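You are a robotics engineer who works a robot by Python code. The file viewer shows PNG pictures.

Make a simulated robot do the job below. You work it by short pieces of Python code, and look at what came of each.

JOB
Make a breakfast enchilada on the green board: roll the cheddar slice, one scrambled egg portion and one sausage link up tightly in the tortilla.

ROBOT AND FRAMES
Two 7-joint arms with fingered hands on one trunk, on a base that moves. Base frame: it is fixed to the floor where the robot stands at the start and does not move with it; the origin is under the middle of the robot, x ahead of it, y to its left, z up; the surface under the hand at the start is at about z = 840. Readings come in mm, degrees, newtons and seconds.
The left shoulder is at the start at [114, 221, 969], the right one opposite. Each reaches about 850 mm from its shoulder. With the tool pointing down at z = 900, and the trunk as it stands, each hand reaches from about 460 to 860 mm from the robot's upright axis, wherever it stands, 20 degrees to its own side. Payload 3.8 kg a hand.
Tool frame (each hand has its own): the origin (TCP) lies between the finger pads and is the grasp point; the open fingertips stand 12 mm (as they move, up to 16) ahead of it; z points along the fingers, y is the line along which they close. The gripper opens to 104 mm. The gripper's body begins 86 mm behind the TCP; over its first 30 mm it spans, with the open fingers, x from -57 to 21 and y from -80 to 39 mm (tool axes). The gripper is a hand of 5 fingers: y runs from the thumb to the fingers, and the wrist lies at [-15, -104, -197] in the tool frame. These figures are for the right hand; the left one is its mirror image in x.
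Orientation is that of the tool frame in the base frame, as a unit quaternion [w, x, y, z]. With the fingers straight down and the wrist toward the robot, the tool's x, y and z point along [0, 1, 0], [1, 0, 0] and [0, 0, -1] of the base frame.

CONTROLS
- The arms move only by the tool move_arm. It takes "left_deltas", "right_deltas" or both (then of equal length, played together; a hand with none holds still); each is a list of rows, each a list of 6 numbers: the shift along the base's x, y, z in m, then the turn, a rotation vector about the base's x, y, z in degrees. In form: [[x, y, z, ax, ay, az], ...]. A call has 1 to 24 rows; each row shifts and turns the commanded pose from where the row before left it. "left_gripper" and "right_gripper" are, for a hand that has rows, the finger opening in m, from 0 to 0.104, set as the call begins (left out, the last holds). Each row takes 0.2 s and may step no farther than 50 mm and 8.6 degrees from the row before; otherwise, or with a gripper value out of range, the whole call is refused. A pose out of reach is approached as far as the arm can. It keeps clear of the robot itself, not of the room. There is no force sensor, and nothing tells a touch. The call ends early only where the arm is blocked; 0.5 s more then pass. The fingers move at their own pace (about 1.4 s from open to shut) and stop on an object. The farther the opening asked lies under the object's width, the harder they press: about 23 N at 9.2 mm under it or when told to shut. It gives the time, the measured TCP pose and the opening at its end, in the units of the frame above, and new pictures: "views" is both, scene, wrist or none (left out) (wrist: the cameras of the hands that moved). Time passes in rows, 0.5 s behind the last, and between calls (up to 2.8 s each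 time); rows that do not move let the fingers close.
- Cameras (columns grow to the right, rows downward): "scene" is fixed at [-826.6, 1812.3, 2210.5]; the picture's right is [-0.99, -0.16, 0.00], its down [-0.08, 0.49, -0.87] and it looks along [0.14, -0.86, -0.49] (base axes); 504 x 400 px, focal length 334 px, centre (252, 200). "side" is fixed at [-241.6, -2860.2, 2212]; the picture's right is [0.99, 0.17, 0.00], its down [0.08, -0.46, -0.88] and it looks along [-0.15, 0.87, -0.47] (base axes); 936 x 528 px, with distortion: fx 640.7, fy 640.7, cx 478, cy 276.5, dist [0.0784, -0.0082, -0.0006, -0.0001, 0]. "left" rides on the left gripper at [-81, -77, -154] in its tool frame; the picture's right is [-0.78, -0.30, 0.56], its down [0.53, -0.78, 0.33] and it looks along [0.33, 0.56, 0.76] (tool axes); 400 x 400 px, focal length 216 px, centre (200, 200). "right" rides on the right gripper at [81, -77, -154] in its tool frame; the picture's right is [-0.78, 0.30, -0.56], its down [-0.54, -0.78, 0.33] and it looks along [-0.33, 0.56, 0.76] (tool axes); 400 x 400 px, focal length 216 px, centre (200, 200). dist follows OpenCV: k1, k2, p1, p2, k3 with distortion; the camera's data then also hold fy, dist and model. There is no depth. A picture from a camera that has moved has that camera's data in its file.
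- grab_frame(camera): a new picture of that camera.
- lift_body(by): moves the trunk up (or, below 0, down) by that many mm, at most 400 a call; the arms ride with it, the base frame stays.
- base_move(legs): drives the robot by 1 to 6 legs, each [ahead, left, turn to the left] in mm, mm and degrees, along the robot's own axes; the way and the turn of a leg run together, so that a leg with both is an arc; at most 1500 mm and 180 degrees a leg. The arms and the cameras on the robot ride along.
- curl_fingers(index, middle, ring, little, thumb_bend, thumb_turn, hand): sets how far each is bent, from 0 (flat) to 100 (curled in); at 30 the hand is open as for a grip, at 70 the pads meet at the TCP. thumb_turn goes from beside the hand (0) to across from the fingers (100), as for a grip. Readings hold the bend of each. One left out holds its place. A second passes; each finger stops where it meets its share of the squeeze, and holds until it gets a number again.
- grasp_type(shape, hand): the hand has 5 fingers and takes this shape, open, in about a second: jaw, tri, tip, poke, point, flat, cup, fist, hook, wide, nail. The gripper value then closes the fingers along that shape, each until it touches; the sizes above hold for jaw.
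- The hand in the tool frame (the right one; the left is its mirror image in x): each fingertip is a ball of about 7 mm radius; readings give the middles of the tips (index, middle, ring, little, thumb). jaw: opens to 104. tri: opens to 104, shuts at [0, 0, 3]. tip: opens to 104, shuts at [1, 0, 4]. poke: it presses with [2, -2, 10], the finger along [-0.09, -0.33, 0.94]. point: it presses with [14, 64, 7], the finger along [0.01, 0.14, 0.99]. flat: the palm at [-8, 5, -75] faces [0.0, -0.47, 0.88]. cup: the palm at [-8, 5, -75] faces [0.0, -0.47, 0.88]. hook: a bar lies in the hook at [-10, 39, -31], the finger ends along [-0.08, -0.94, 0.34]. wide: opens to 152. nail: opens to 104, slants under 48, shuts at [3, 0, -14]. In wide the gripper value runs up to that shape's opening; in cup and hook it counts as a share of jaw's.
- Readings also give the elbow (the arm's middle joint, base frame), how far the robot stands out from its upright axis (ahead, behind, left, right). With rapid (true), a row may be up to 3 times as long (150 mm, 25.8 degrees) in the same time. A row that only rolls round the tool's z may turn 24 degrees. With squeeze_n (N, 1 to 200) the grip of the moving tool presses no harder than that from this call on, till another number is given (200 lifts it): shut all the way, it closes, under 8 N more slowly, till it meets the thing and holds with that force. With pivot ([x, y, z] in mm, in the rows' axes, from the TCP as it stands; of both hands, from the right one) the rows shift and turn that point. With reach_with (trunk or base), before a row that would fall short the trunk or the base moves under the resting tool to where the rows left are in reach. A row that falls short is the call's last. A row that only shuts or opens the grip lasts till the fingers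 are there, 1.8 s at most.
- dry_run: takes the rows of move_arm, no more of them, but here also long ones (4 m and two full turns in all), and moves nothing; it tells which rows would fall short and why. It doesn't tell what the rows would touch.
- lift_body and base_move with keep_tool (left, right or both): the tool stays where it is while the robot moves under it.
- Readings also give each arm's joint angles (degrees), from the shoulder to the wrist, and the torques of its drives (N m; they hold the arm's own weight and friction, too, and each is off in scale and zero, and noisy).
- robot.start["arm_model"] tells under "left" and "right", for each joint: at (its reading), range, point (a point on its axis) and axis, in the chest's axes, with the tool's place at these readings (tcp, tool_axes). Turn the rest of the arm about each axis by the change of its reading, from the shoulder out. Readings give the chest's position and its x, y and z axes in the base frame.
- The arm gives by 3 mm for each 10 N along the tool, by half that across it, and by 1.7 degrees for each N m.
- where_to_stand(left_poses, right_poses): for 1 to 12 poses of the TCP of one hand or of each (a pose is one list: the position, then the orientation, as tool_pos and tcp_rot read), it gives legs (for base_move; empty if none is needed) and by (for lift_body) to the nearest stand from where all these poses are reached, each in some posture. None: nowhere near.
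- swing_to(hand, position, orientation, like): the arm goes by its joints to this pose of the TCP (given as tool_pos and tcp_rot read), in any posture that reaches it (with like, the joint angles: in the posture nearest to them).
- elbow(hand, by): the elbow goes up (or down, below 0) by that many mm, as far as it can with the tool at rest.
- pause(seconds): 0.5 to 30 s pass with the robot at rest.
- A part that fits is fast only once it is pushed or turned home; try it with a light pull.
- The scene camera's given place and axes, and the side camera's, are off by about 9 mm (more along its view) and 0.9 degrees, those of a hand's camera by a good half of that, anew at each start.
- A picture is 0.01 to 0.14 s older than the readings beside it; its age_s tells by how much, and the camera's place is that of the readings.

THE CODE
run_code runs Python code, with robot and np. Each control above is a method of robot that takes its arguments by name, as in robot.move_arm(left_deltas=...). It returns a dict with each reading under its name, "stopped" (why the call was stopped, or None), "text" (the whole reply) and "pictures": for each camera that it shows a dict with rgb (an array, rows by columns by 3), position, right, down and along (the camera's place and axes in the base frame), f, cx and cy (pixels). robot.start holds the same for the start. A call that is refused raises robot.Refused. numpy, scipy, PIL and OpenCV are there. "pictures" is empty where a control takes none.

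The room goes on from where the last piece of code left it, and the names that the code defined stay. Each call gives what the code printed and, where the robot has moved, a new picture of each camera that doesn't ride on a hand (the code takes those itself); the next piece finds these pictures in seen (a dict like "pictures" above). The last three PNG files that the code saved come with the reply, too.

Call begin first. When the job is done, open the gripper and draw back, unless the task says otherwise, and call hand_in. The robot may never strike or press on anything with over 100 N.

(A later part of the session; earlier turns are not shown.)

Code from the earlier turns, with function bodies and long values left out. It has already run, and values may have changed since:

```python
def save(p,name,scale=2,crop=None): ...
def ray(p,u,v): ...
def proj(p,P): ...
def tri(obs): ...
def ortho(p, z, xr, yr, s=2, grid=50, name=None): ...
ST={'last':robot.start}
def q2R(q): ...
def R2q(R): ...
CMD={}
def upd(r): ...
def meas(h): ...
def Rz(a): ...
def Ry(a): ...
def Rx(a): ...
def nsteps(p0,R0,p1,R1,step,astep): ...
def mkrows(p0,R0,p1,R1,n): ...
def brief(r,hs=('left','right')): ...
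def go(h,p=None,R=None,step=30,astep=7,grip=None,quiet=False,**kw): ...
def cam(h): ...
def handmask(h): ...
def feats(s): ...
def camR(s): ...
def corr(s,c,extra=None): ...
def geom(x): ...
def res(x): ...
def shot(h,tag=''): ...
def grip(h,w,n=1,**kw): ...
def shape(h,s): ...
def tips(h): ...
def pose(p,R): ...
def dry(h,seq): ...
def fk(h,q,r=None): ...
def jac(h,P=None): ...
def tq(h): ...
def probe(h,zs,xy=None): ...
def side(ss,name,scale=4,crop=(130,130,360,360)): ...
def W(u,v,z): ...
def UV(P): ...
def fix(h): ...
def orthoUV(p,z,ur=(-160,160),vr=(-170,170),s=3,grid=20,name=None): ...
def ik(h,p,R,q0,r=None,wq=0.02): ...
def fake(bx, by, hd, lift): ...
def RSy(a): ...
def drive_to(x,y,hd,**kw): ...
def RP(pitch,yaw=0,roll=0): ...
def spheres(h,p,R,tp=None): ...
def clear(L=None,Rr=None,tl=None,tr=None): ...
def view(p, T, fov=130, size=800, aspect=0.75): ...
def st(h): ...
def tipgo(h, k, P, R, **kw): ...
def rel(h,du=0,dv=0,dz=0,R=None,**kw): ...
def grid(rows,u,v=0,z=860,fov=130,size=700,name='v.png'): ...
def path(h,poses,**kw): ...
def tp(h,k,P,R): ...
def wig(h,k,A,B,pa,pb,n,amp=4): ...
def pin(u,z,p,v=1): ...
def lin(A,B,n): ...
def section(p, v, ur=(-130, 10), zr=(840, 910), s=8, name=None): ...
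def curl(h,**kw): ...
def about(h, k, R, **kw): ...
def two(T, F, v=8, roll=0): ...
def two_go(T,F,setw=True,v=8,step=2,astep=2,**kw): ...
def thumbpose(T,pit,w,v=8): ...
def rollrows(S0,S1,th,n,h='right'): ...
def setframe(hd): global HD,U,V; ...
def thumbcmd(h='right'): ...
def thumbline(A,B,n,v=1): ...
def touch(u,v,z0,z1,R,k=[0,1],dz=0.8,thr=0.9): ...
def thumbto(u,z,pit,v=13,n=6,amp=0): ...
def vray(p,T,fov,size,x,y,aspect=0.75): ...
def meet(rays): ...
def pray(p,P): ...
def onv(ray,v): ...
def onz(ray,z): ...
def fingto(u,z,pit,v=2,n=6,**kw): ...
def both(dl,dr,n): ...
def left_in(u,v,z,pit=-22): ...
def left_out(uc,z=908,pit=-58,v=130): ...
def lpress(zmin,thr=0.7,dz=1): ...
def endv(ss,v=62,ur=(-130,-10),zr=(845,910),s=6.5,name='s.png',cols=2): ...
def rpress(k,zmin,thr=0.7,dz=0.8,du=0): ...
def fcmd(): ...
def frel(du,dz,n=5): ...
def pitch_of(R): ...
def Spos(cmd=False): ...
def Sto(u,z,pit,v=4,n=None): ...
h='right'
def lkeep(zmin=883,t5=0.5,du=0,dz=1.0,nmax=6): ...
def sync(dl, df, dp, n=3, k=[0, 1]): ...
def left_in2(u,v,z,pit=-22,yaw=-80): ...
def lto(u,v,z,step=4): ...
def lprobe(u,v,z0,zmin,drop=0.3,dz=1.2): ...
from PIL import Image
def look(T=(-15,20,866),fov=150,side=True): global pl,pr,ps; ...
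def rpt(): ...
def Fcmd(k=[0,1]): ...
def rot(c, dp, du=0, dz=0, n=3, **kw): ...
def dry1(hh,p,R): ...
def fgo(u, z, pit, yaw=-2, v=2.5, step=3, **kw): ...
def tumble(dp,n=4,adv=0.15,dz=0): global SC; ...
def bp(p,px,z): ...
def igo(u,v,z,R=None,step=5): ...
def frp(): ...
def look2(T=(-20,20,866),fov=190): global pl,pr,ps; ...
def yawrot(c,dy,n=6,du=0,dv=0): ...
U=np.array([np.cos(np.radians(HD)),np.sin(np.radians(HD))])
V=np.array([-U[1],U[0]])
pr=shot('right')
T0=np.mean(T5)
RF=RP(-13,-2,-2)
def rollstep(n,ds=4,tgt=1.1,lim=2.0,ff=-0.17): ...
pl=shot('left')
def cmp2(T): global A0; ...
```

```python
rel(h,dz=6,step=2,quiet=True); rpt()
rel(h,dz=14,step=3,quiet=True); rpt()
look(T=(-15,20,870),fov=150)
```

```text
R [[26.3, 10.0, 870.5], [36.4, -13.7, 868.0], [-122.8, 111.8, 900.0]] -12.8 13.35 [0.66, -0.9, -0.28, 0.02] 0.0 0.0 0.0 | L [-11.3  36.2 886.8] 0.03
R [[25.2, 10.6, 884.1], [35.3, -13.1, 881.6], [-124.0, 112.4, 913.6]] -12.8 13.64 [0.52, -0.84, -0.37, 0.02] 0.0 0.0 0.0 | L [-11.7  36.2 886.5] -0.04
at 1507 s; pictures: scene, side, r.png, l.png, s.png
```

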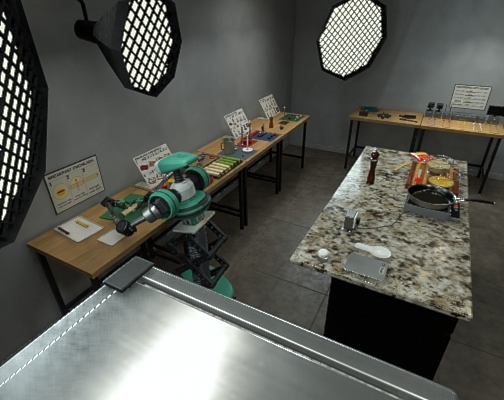

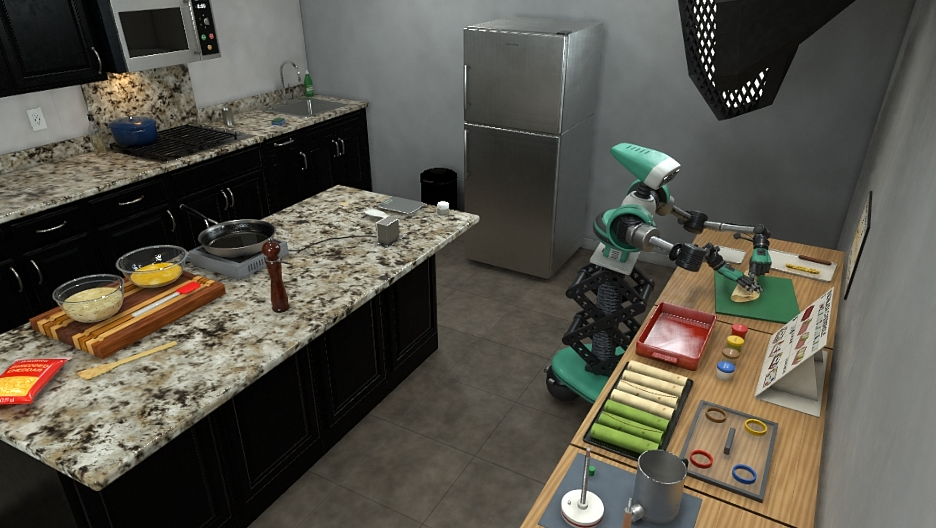

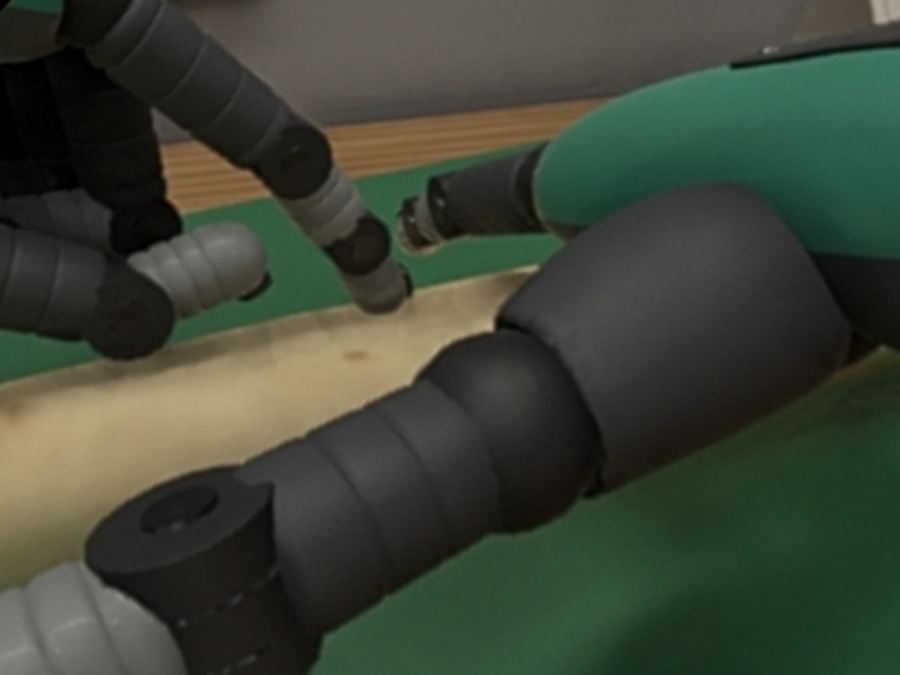

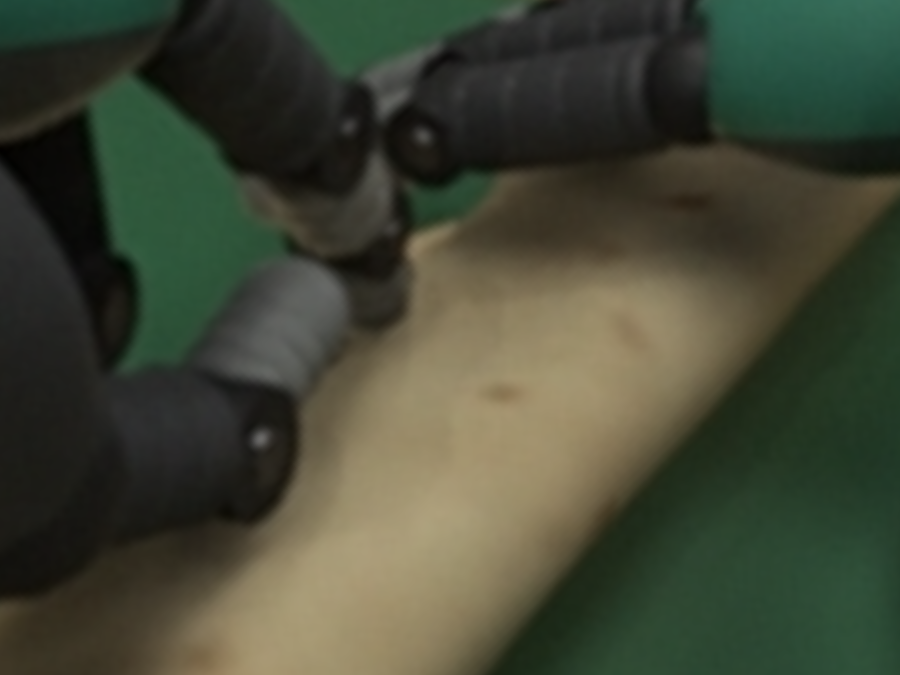

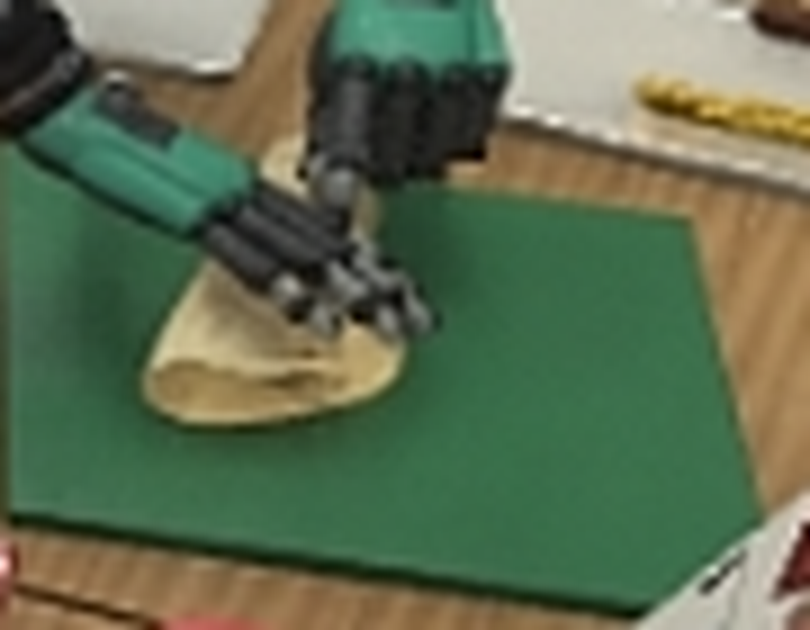

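```python
rel(h,dz=14,step=4,quiet=True); rpt()
igo(-8,12,897,RF); rpt()
ts=[]
for i in range(3):
    rel(h,dz=-0.7,step=2,quiet=True); ts.append(ST['last']['right_joint torques'][4])
print(ts); 
T0=np.mean(ts)
for i in range(14):
    rel(h,dz=-1.2,step=2,quiet=True); q=ST['last']['right_joint torques']
    print(np.round(UV(tips(h))[0],1),round(q[4]-T0,2),q[5:],ST['last']['left_joint torques'][4])
    if q[4]-T0>0.8: break
look(T=(-15,20,870),fov=150)
```

```text
R [[25.7, 9.8, 898.4], [35.8, -13.9, 895.9], [-123.5, 111.6, 927.9]] -12.8 13.86 [0.66, -0.89, -0.27, 0.03] 0.0 0.0 0.0 | L [-11.8  35.8 886. ] -0.08
R [[-6.7, 13.3, 898.2], [3.4, -10.4, 895.7], [-155.9, 115.2, 927.7]] -12.8 12.37 [0.94, -0.91, -0.45, 0.11] 0.0 0.0 0.0 | L [-10.1  36.1 888.1] -0.08
[-0.98, -0.96, -0.9]
[ -6.1  11.  893.7] -0.04 [-0.27, 0.06] -0.06
[ -6.3  11.9 893.2] 0.06 [-0.36, 0.03] -0.08
[ -7.5  12.8 891.1] 0.11 [-0.45, -0.02] -0.07
[ -7.8  12.4 889.3] -0.04 [-0.31, 0.08] -0.12
[ -7.4  11.9 889. ] 0.02 [-0.31, 0.09] -0.13
[ -6.8  13.  887.7] 0.01 [-0.32, 0.08] -0.12
[ -7.   11.8 886.4] 0.01 [-0.37, 0.04] -0.2
[ -6.   11.6 886.9] 0.1 [-0.35, 0.04] -0.09
[ -7.6  10.6 886.6] 0.21 [-0.34, 0.08] -0.18
[ -6.9  11.1 884.9] 0.33 [-0.34, 0.02] -0.09
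[ -6.9  11.8 884.5] 0.5 [-0.29, -0.04] -0.02
[ -5.9  11.8 884.5] 0.64 [-0.28, 0.0] -0.12
[ -6.3  12.  886.2] 0.75 [-0.15, 0.04] -0.12
[ -6.3  11.4 884.2] 0.94 [-0.08, 0.02] -0.01
at 1521 s; pictures: scene, side, r.png, l.png, s.png
```

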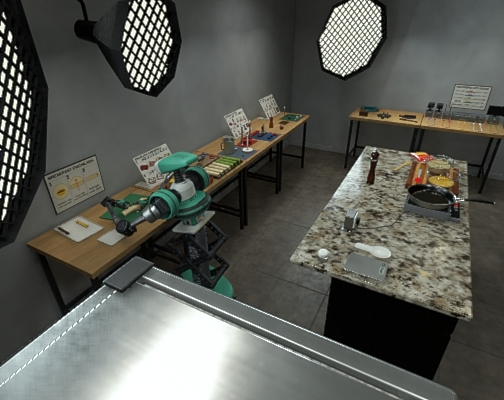

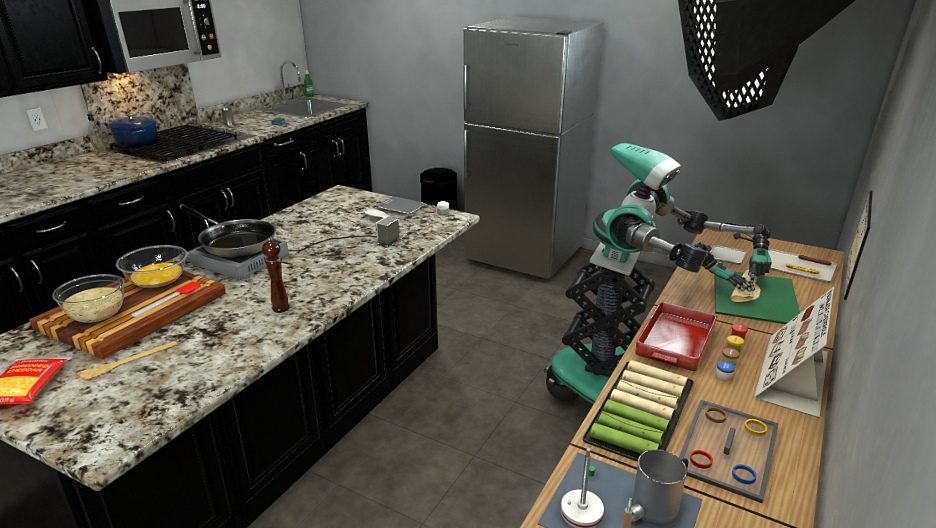

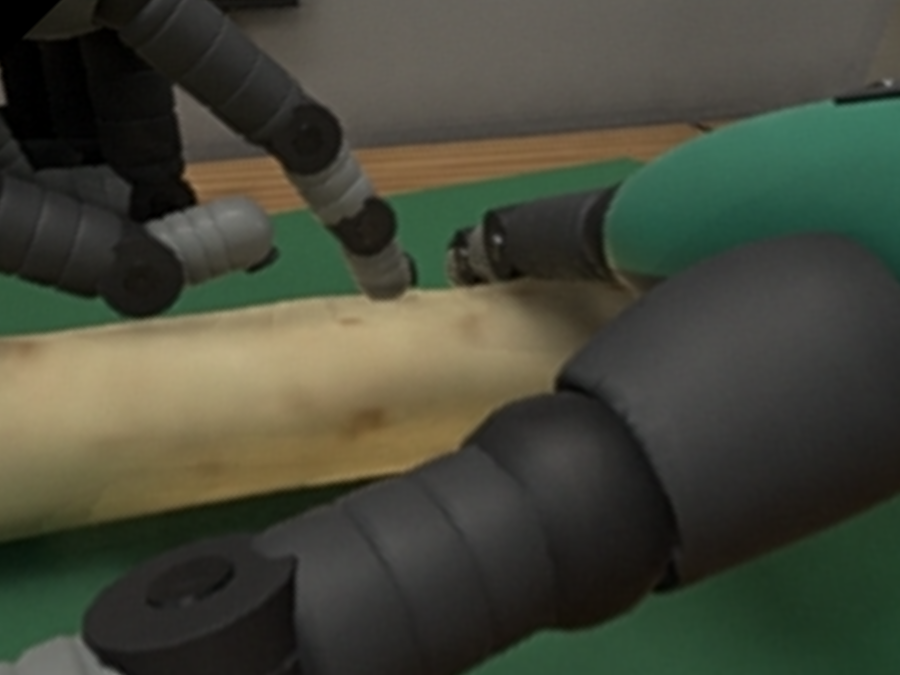

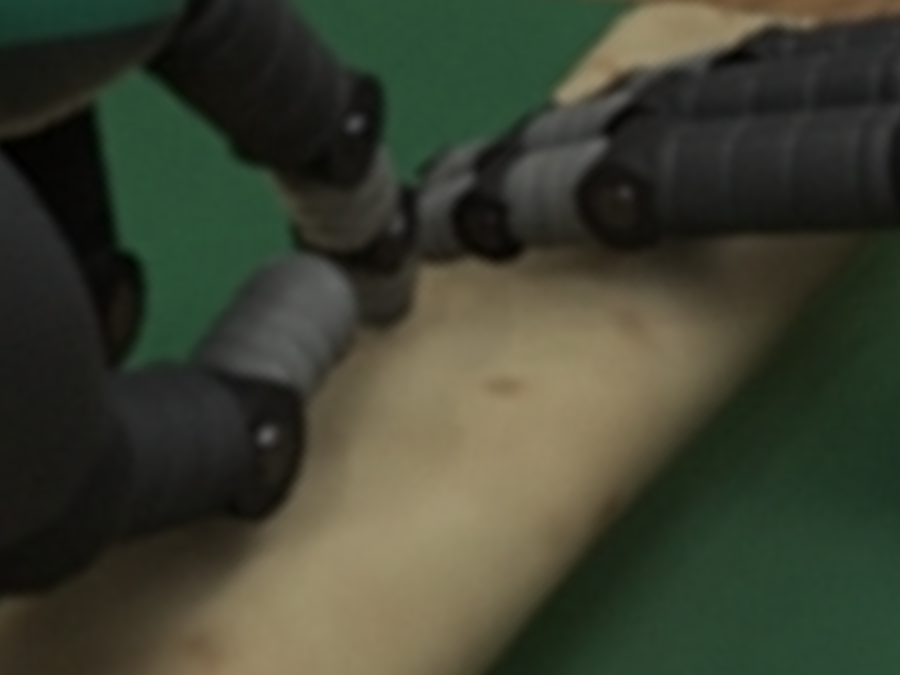

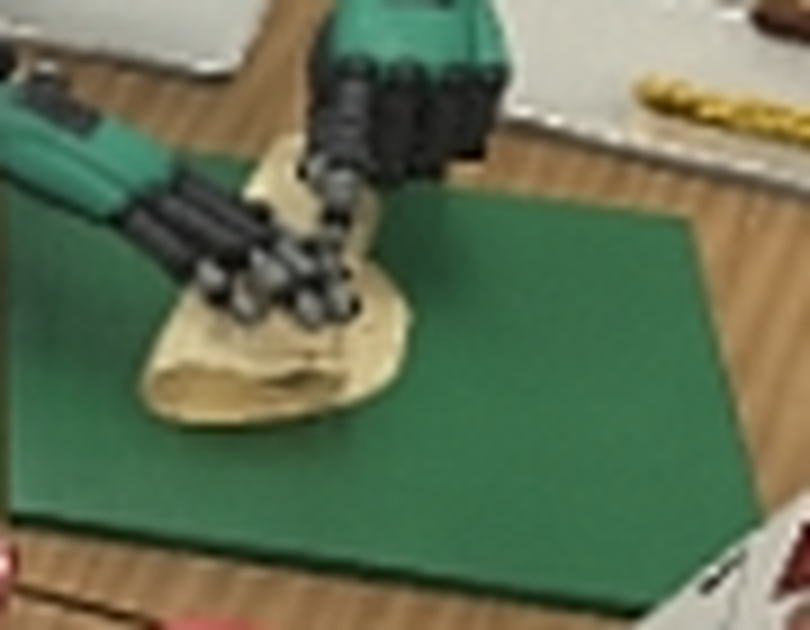

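```python
rel('left',dz=10,step=2.5,quiet=True); rpt()
lto(-8,55,912); lto(95,75,910,step=10); rpt()
look2(T=(-10,10,866))
```

```text
R [[-4.9, 11.1, 884.2], [3.3, -11.3, 880.3], [-157.5, 113.4, 908.7]] -13.6 10.43 [1.21, 0.09, 0.09, -0.04] 0.0 0.0 0.0 | L [-12.9  39.  892.3] 0.81
R [[-5.8, 11.5, 885.1], [3.3, -11.0, 880.1], [-157.5, 113.8, 908.2]] -13.7 10.75 [1.46, 0.02, 0.08, -0.05] 0.0 0.0 0.0 | L [ 93.3  74.3 908.4] 0.93
at 1526 s; pictures: scene, side, l.png, a.png, s.png
```

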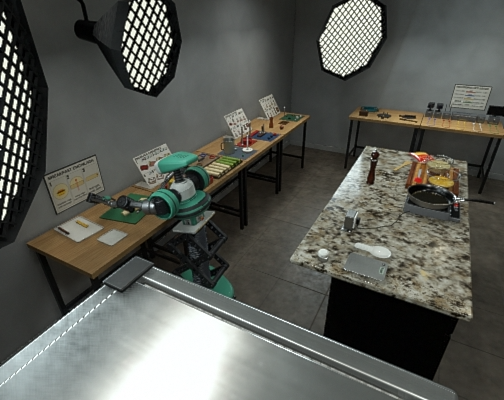

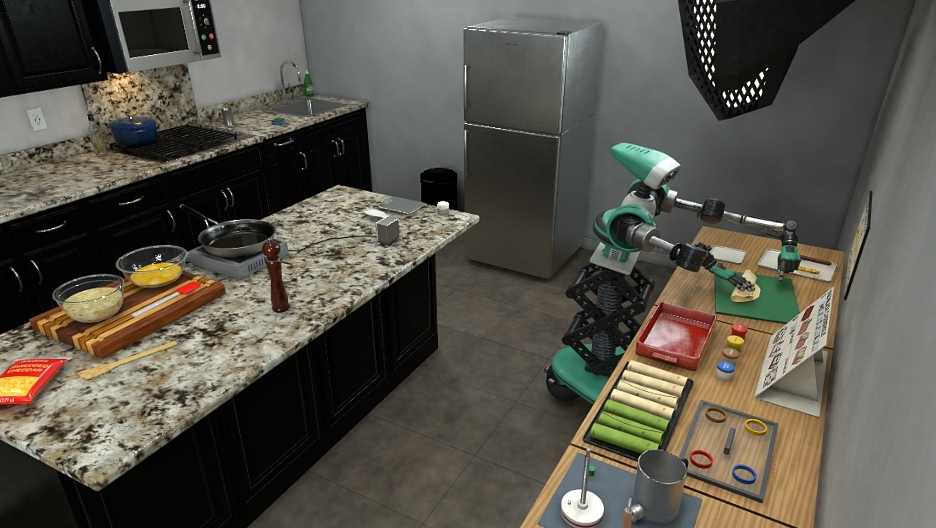

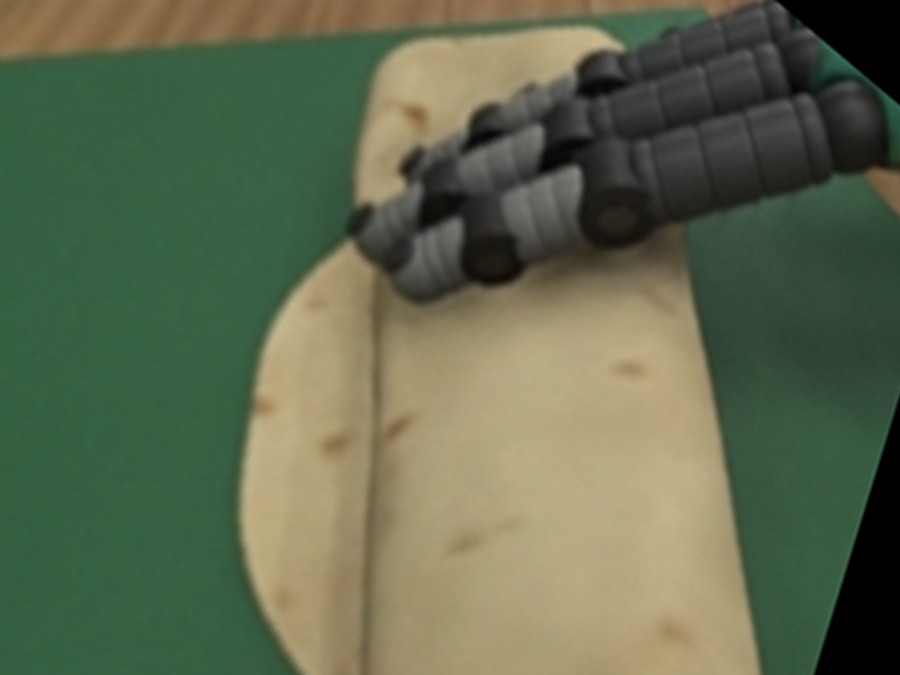

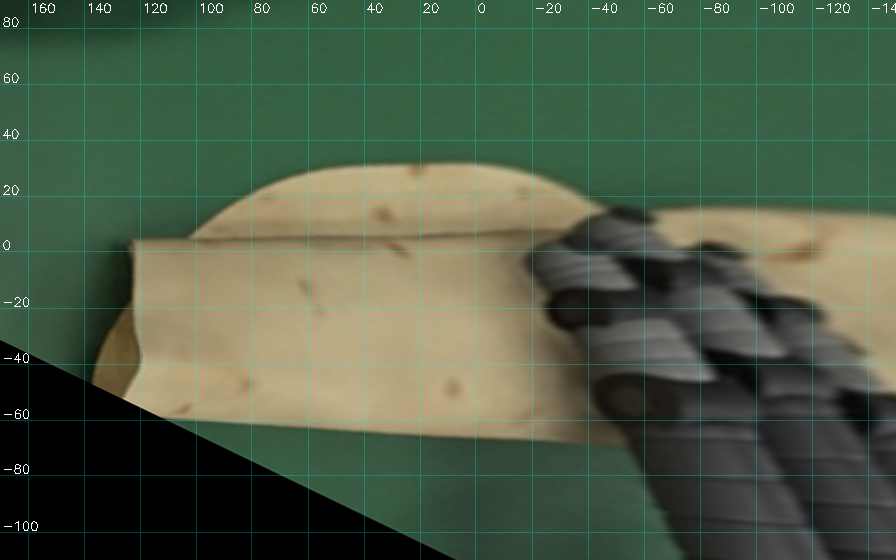

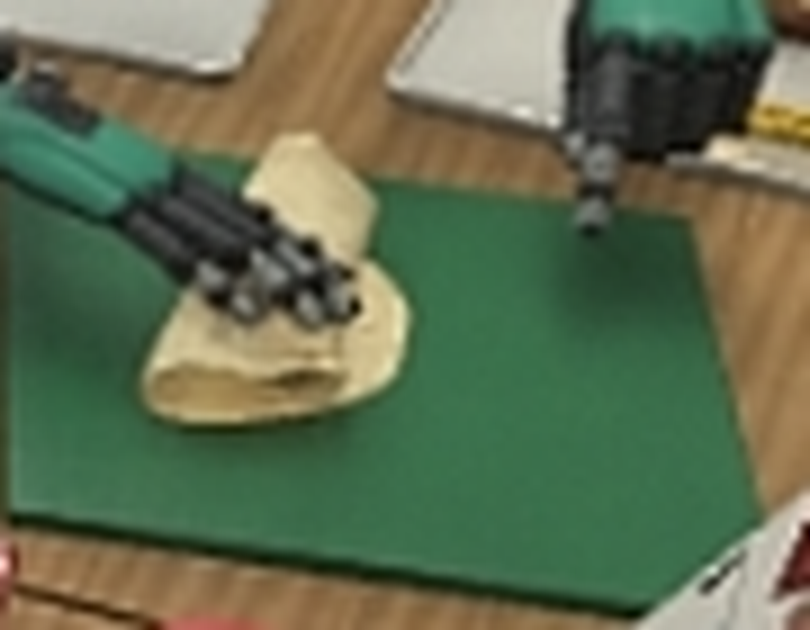

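```python
rollstep(5,tgt=1.0,ff=-0.12); cmp2((0,10,866))
```

```text
[4.000e-01 1.020e+01 8.839e+02] cmdz 881.9 d5 0.88 [0.05, -0.02] -13.5
[  1.7  11.  883.1] cmdz 880.8 d5 0.88 [0.15, -0.03] -13.7
[  4.1  10.8 881.1] cmdz 879.3 d5 0.98 [0.1, 0.0] -13.7
[  8.9   9.2 880.7] cmdz 878.7 d5 0.8 [0.13, -0.06] -13.3
[ 13.4  10.5 880.2] cmdz 877.8 d5 0.88 [0.09, -0.02] -13.5
at 1530 s; pictures: scene, side, l.png, s.png, a.png
```

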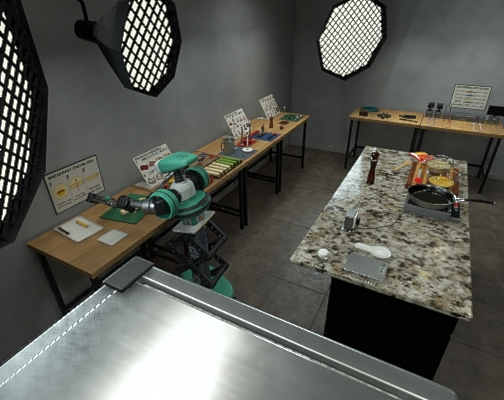

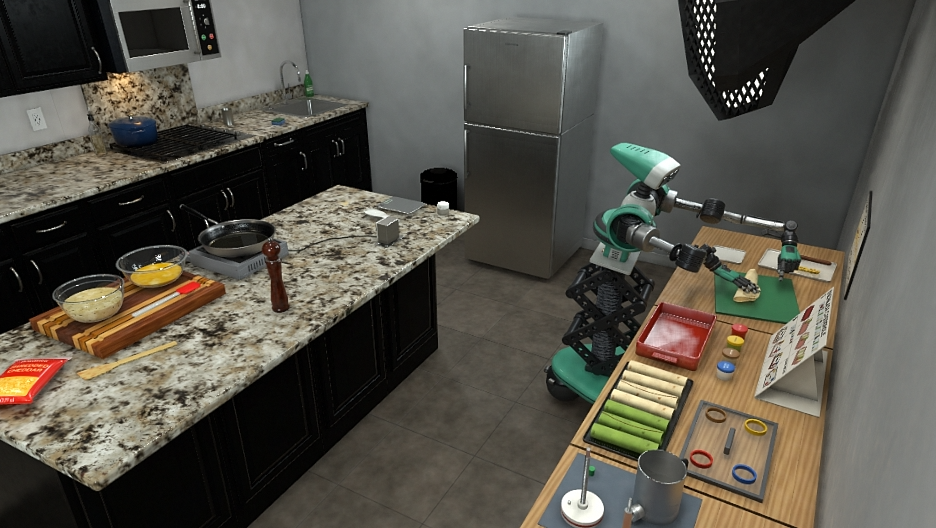

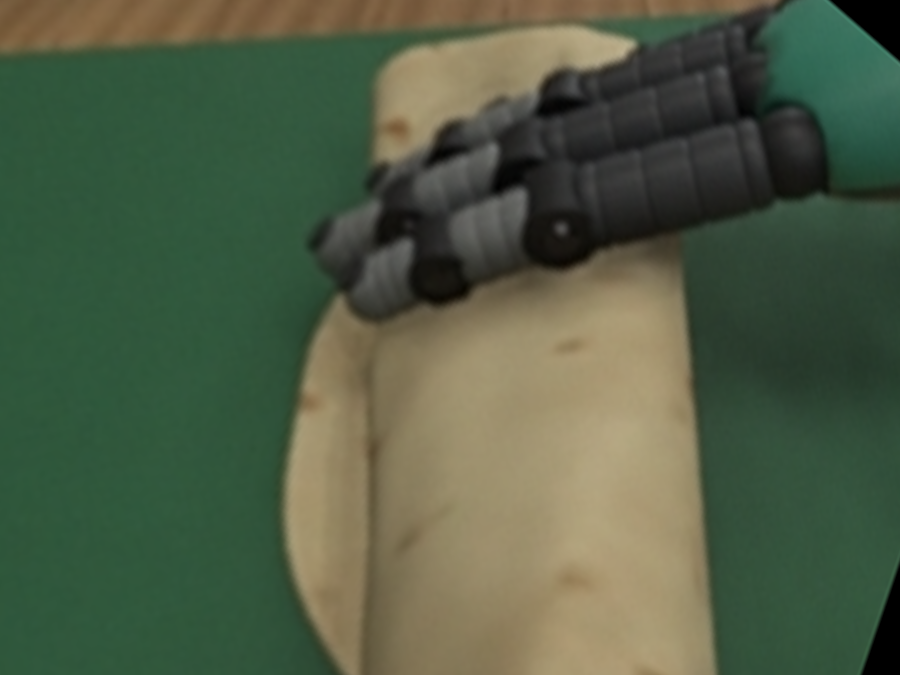

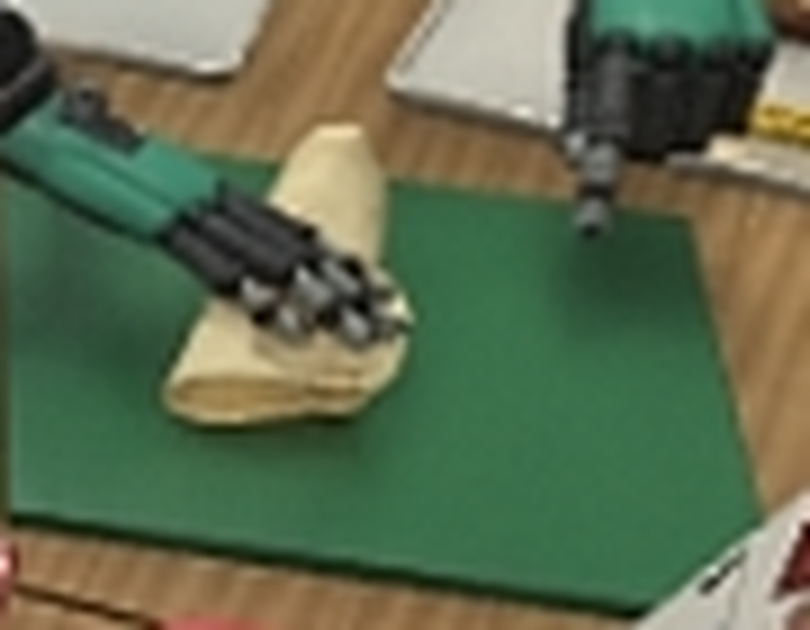

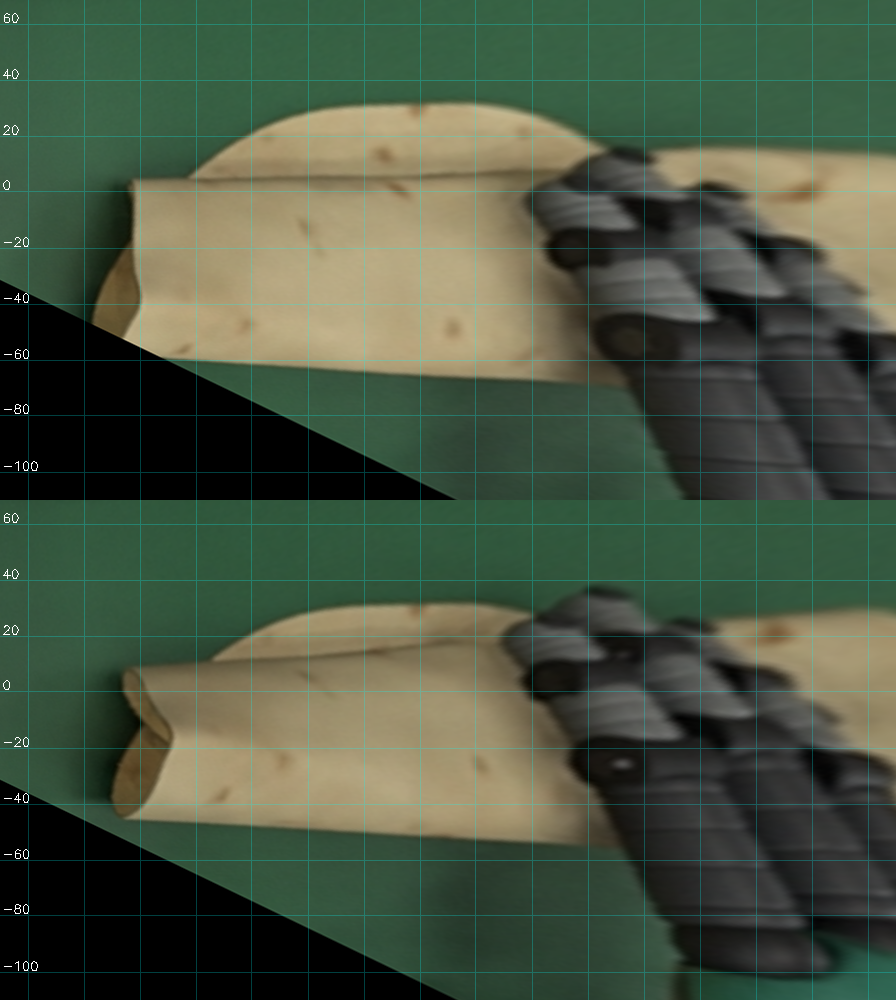

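```python
rollstep(4,tgt=1.0,ff=-0.14); cmp2((8,10,866))
```

```text
[ 17.9  12.2 878.2] cmdz 877.2 d5 0.63 [0.01, -0.03] -13.2
[ 20.5  10.3 876.4] cmdz 875.8 d5 0.67 [-0.1, 0.01] -13.2
[ 25.7  10.1 874.4] cmdz 873.2 d5 0.55 [-0.08, 0.03] -13.2
[ 28.5  10.7 872.1] cmdz 871.2 d5 0.6 [-0.04, 0.01] -13.3
at 1533 s; pictures: scene, side, l.png, s.png, a.png
```

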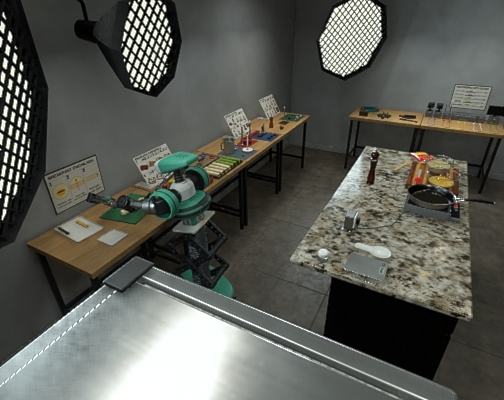

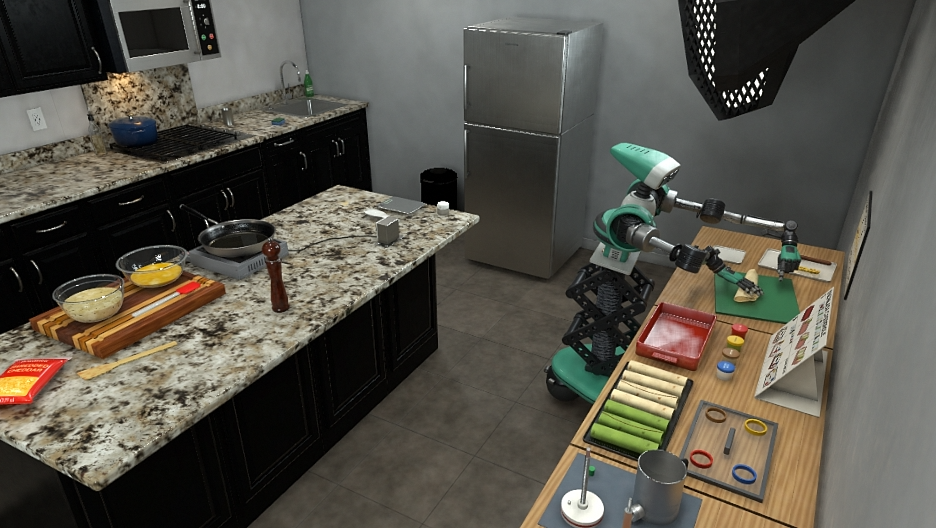

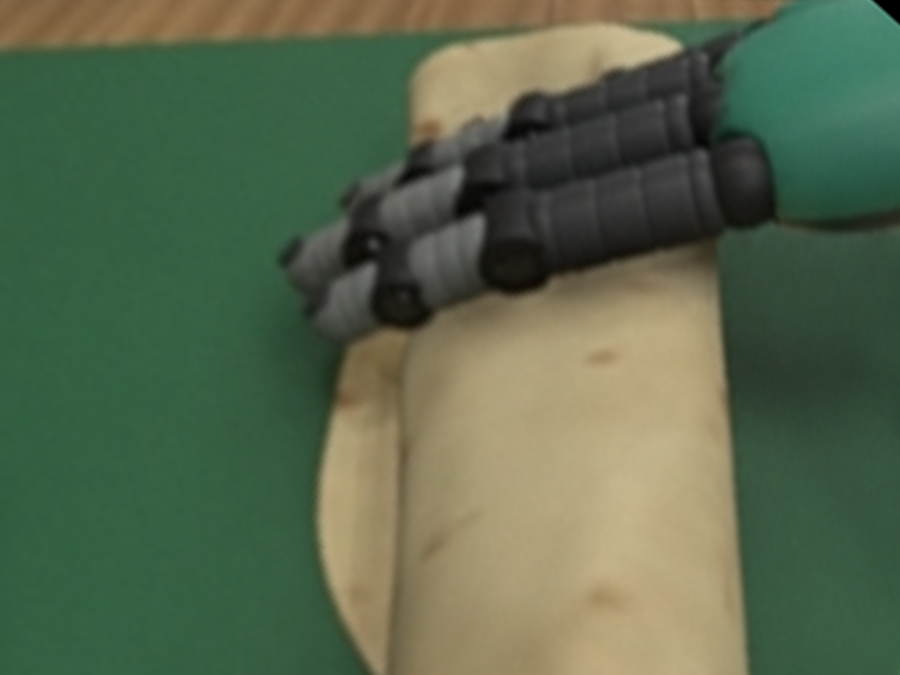

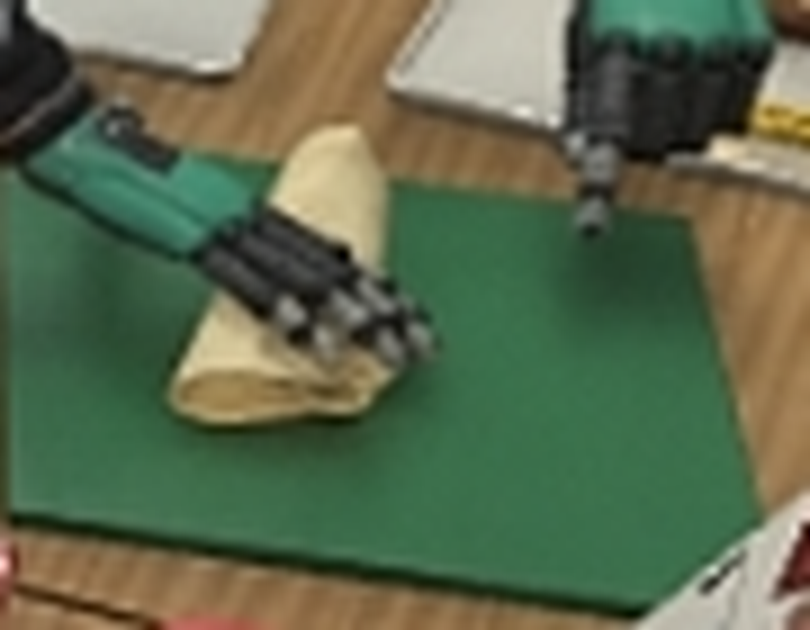

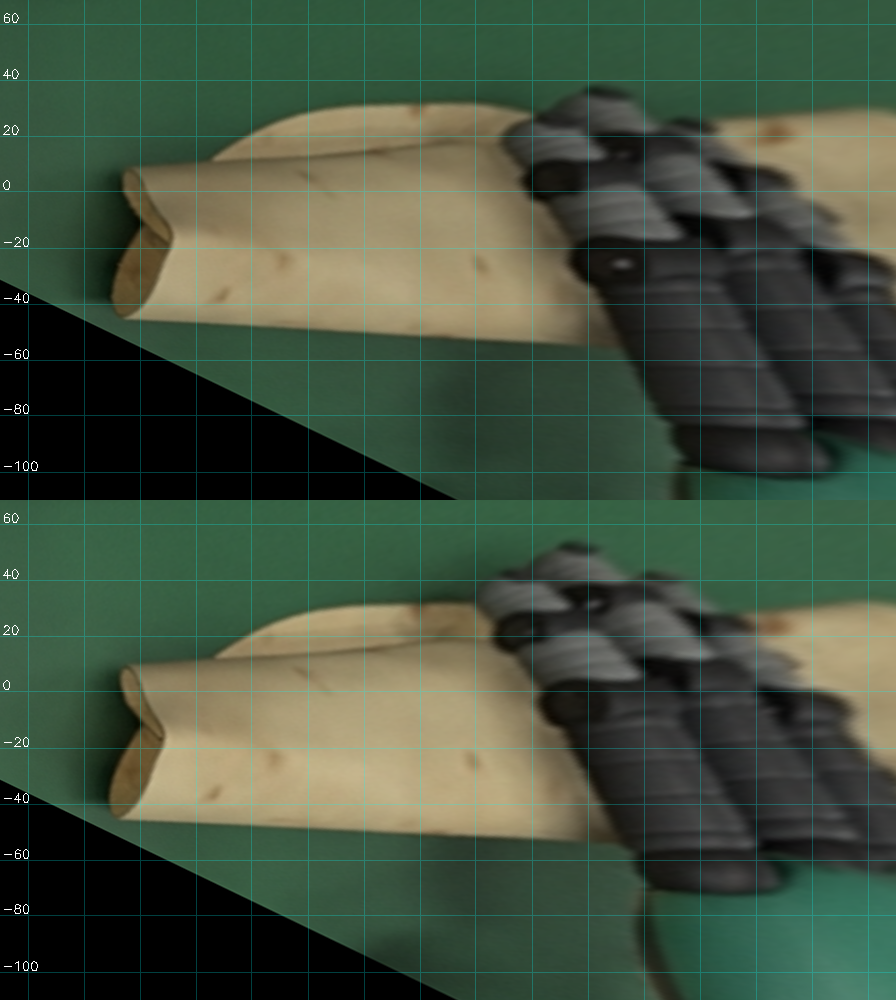

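```python
r=ST['last']
print([k for k in r.keys()])
print(r['left_joints'] if 'left_joints' in r else '', UV(np.array(r['left_elbow'])) if 'left_elbow' in r else '')
print(UV(pl['position']),UV(pr['position']))
```

```text
['stopped', 'text', 'time_s', 'left_tool_pos', 'left_tcp_rot', 'left_grip_width', 'left_shape', 'left_bend', 'left_fingertips', 'left_joint angles', 'left_joint torques', 'left_elbow', 'right_tool_pos', 'right_tcp_rot', 'right_grip_width', 'right_shape', 'right_bend', 'right_fingertips', 'right_joint angles', 'right_joint torques', 'right_elbow', "right joints allow a turn about the tool's z of", 'trunk travel left (down, up)', 'robot x, y, heading', 'stands out', 'chest position', 'chest axes', 'pictures']
 [-248.21030248  262.9694388  1092.1       ]
[  -9.4986031   227.15082306 1023.1801621 ] [-172.44786644   92.70667391  953.4011047 ]
at 1533 s; pictures: none, as the robot has not moved
```

```python
camo=np.array([-81,-77,-154.]); cr=np.array([-0.78,-0.30,0.56]); cd=np.array([0.53,-0.78,0.33]); ca=np.array([0.33,0.56,0.76])
LP0=CMD['left']
res=[]
for yaw in (-50,-60,-70,-80,-90):
  for pit in (0,-15,-30,-45):
    for roll in (-45,-30,-15,0,15,30,45):
      for vc,zc in ((260,915),(300,920),(340,925)):
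        R=RP(pit,yaw,roll); C=W(-15,vc,zc); p=C-R.apply(camo)
        d=R.inv().apply(W(-15,90,868)-C); x=d@cr/(d@ca); y=d@cd/(d@ca)
        if d@ca<0 or abs(x)>0.75 or abs(y)>0.75: continue
        a,ra=spheres('left',p,R,None); zm=(a[:,2]-ra).min()
        if zm<875: continue
        res.append((yaw,pit,roll,vc,zc,round(x,2),round(y,2),round(zm),np.round(UV(p)).tolist(),np.round(UV(p+R.apply([15,-104,-197]))).tolist()))
for r_ in res: print(r_)
```

```text
(-90, -30, 30, 300, 920, np.float64(0.52), np.float64(-0.73), 876, [132.0, 187.0, 878.0], [47.0, 366.0, 980.0])
(-90, -30, 30, 340, 925, np.float64(0.5), np.float64(-0.75), 881, [132.0, 227.0, 883.0], [47.0, 406.0, 985.0])
(-90, -45, 15, 340, 925, np.float64(0.55), np.float64(-0.31), 876, [103.0, 195.0, 889.0], [67.0, 406.0, 953.0])
at 1533 s; pictures: none, as the robot has not moved
```

```python
pr=shot('right')
Image.fromarray(view(pr,W(-15,25,875),fov=200,size=1000)).save('r.png')
Image.fromarray(view(pl,W(-10,15,880),fov=110,size=1000)).save('l.png')
print(UV(pr['position']))
```

```text
[-172.44786644   92.70667391  953.4011047 ]
at 1533 s; pictures: r.png, l.png
```

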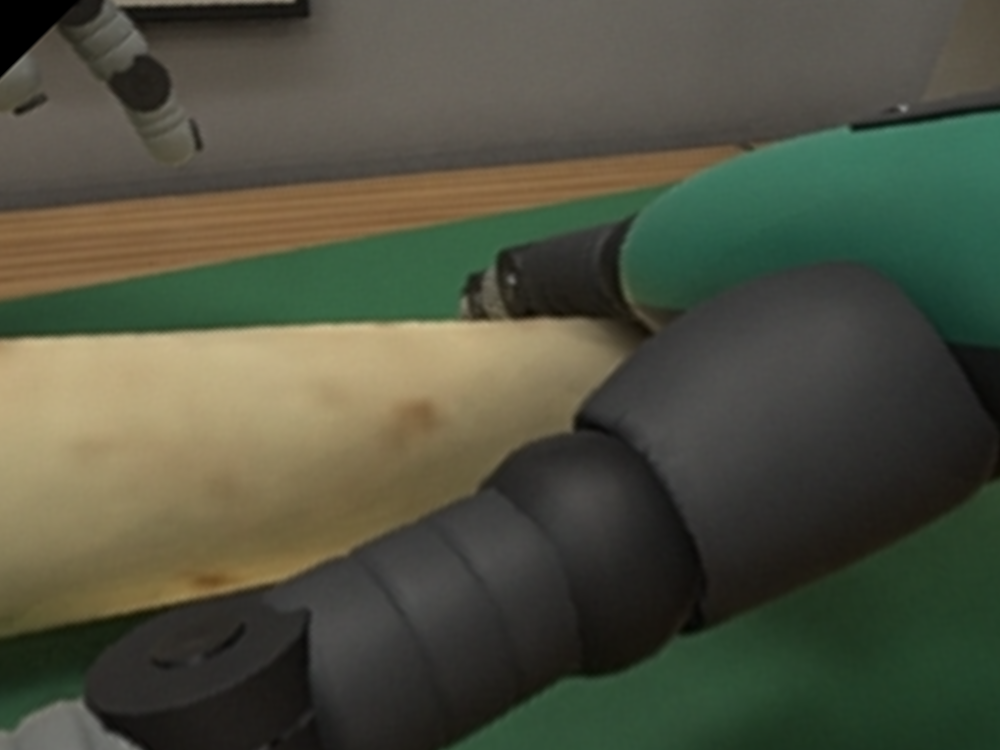

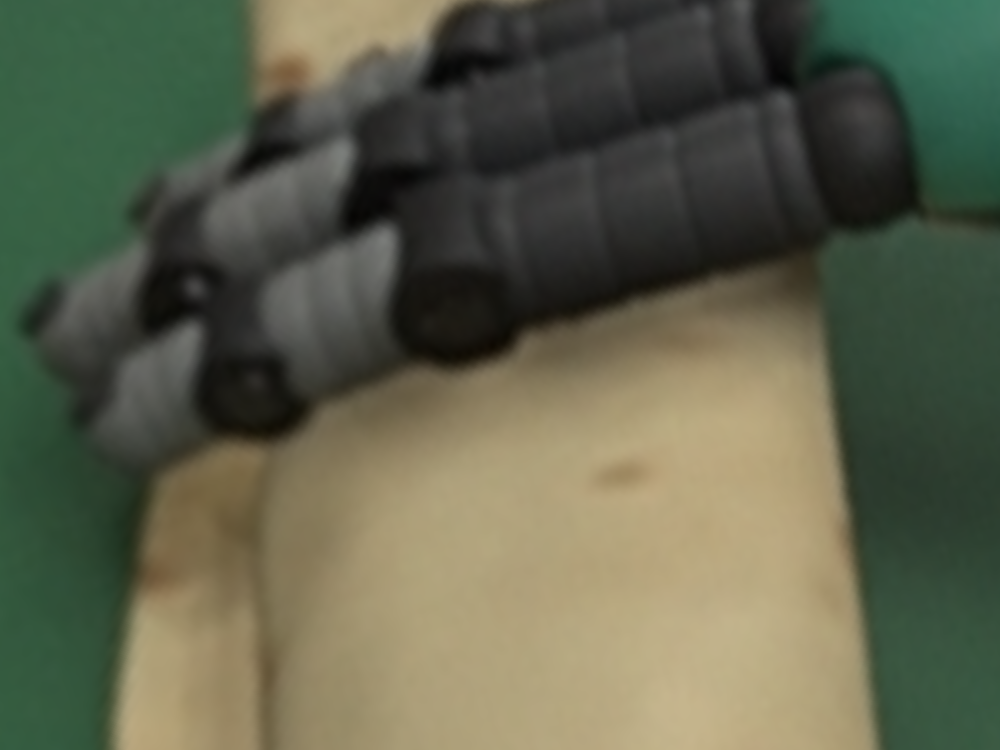

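```python
lto(20,60,915,step=10)
print(clear(L=(CMD['left'][0]+np.r_[-50*U-20*V,-20],CMD['left'][1])),clear(L=(CMD['left'][0]+np.r_[-20*U-20*V,-25],CMD['left'][1])))
lto(-30,44,908,step=6)
lprobe(-30,44,904,884,drop=0.25,dz=1.5); rel('left',dz=8,step=4,quiet=True)
lprobe(-16,42,900,882,drop=0.25,dz=1.5); rel('left',dz=8,step=4,quiet=True)
lprobe(-2,40,895,880,drop=0.25,dz=1.5); rpt()
look(T=(-10,20,870),fov=150)
```

```text
(8, 0, 5, 884, 848) (9, 0, 4, 879, 848)
-30 [(-32.9, 902.1, 0.09), (-30.3, 901.0, 0.03), (-30.4, 899.3, 0.11), (-31.2, 897.7, 0.35)]
-16 [(-15.8, 897.9, -0.09), (-16.6, 897.1, -0.1), (-13.7, 895.0, -0.12), (-14.4, 893.6, -0.07), (-16.1, 891.5, -0.07), (-14.8, 892.3, 0.05), (-13.9, 890.6, 0.21), (-14.9, 888.2, 0.37)]
-2 [(-2.2, 894.1, 0.09), (-2.7, 892.9, 0.01), (-3.8, 892.5, -0.07), (-2.6, 891.7, -0.06), (-3.3, 890.4, 0.06), (-3.1, 888.4, 0.02), (-2.2, 888.2, -0.01), (-3.6, 888.2, 0.25), (-2.0, 886.7, 0.61)]
R [[30.2, 10.9, 871.4], [40.1, -12.3, 868.4], [-120.4, 112.3, 899.4]] -13.3 11.62 [0.78, -0.2, 0.06, 0.03] 0.0 0.0 0.0 | L [ -2.   34.1 886.7] 0.19
at 1553 s; pictures: scene, side, r.png, l.png, s.png
```

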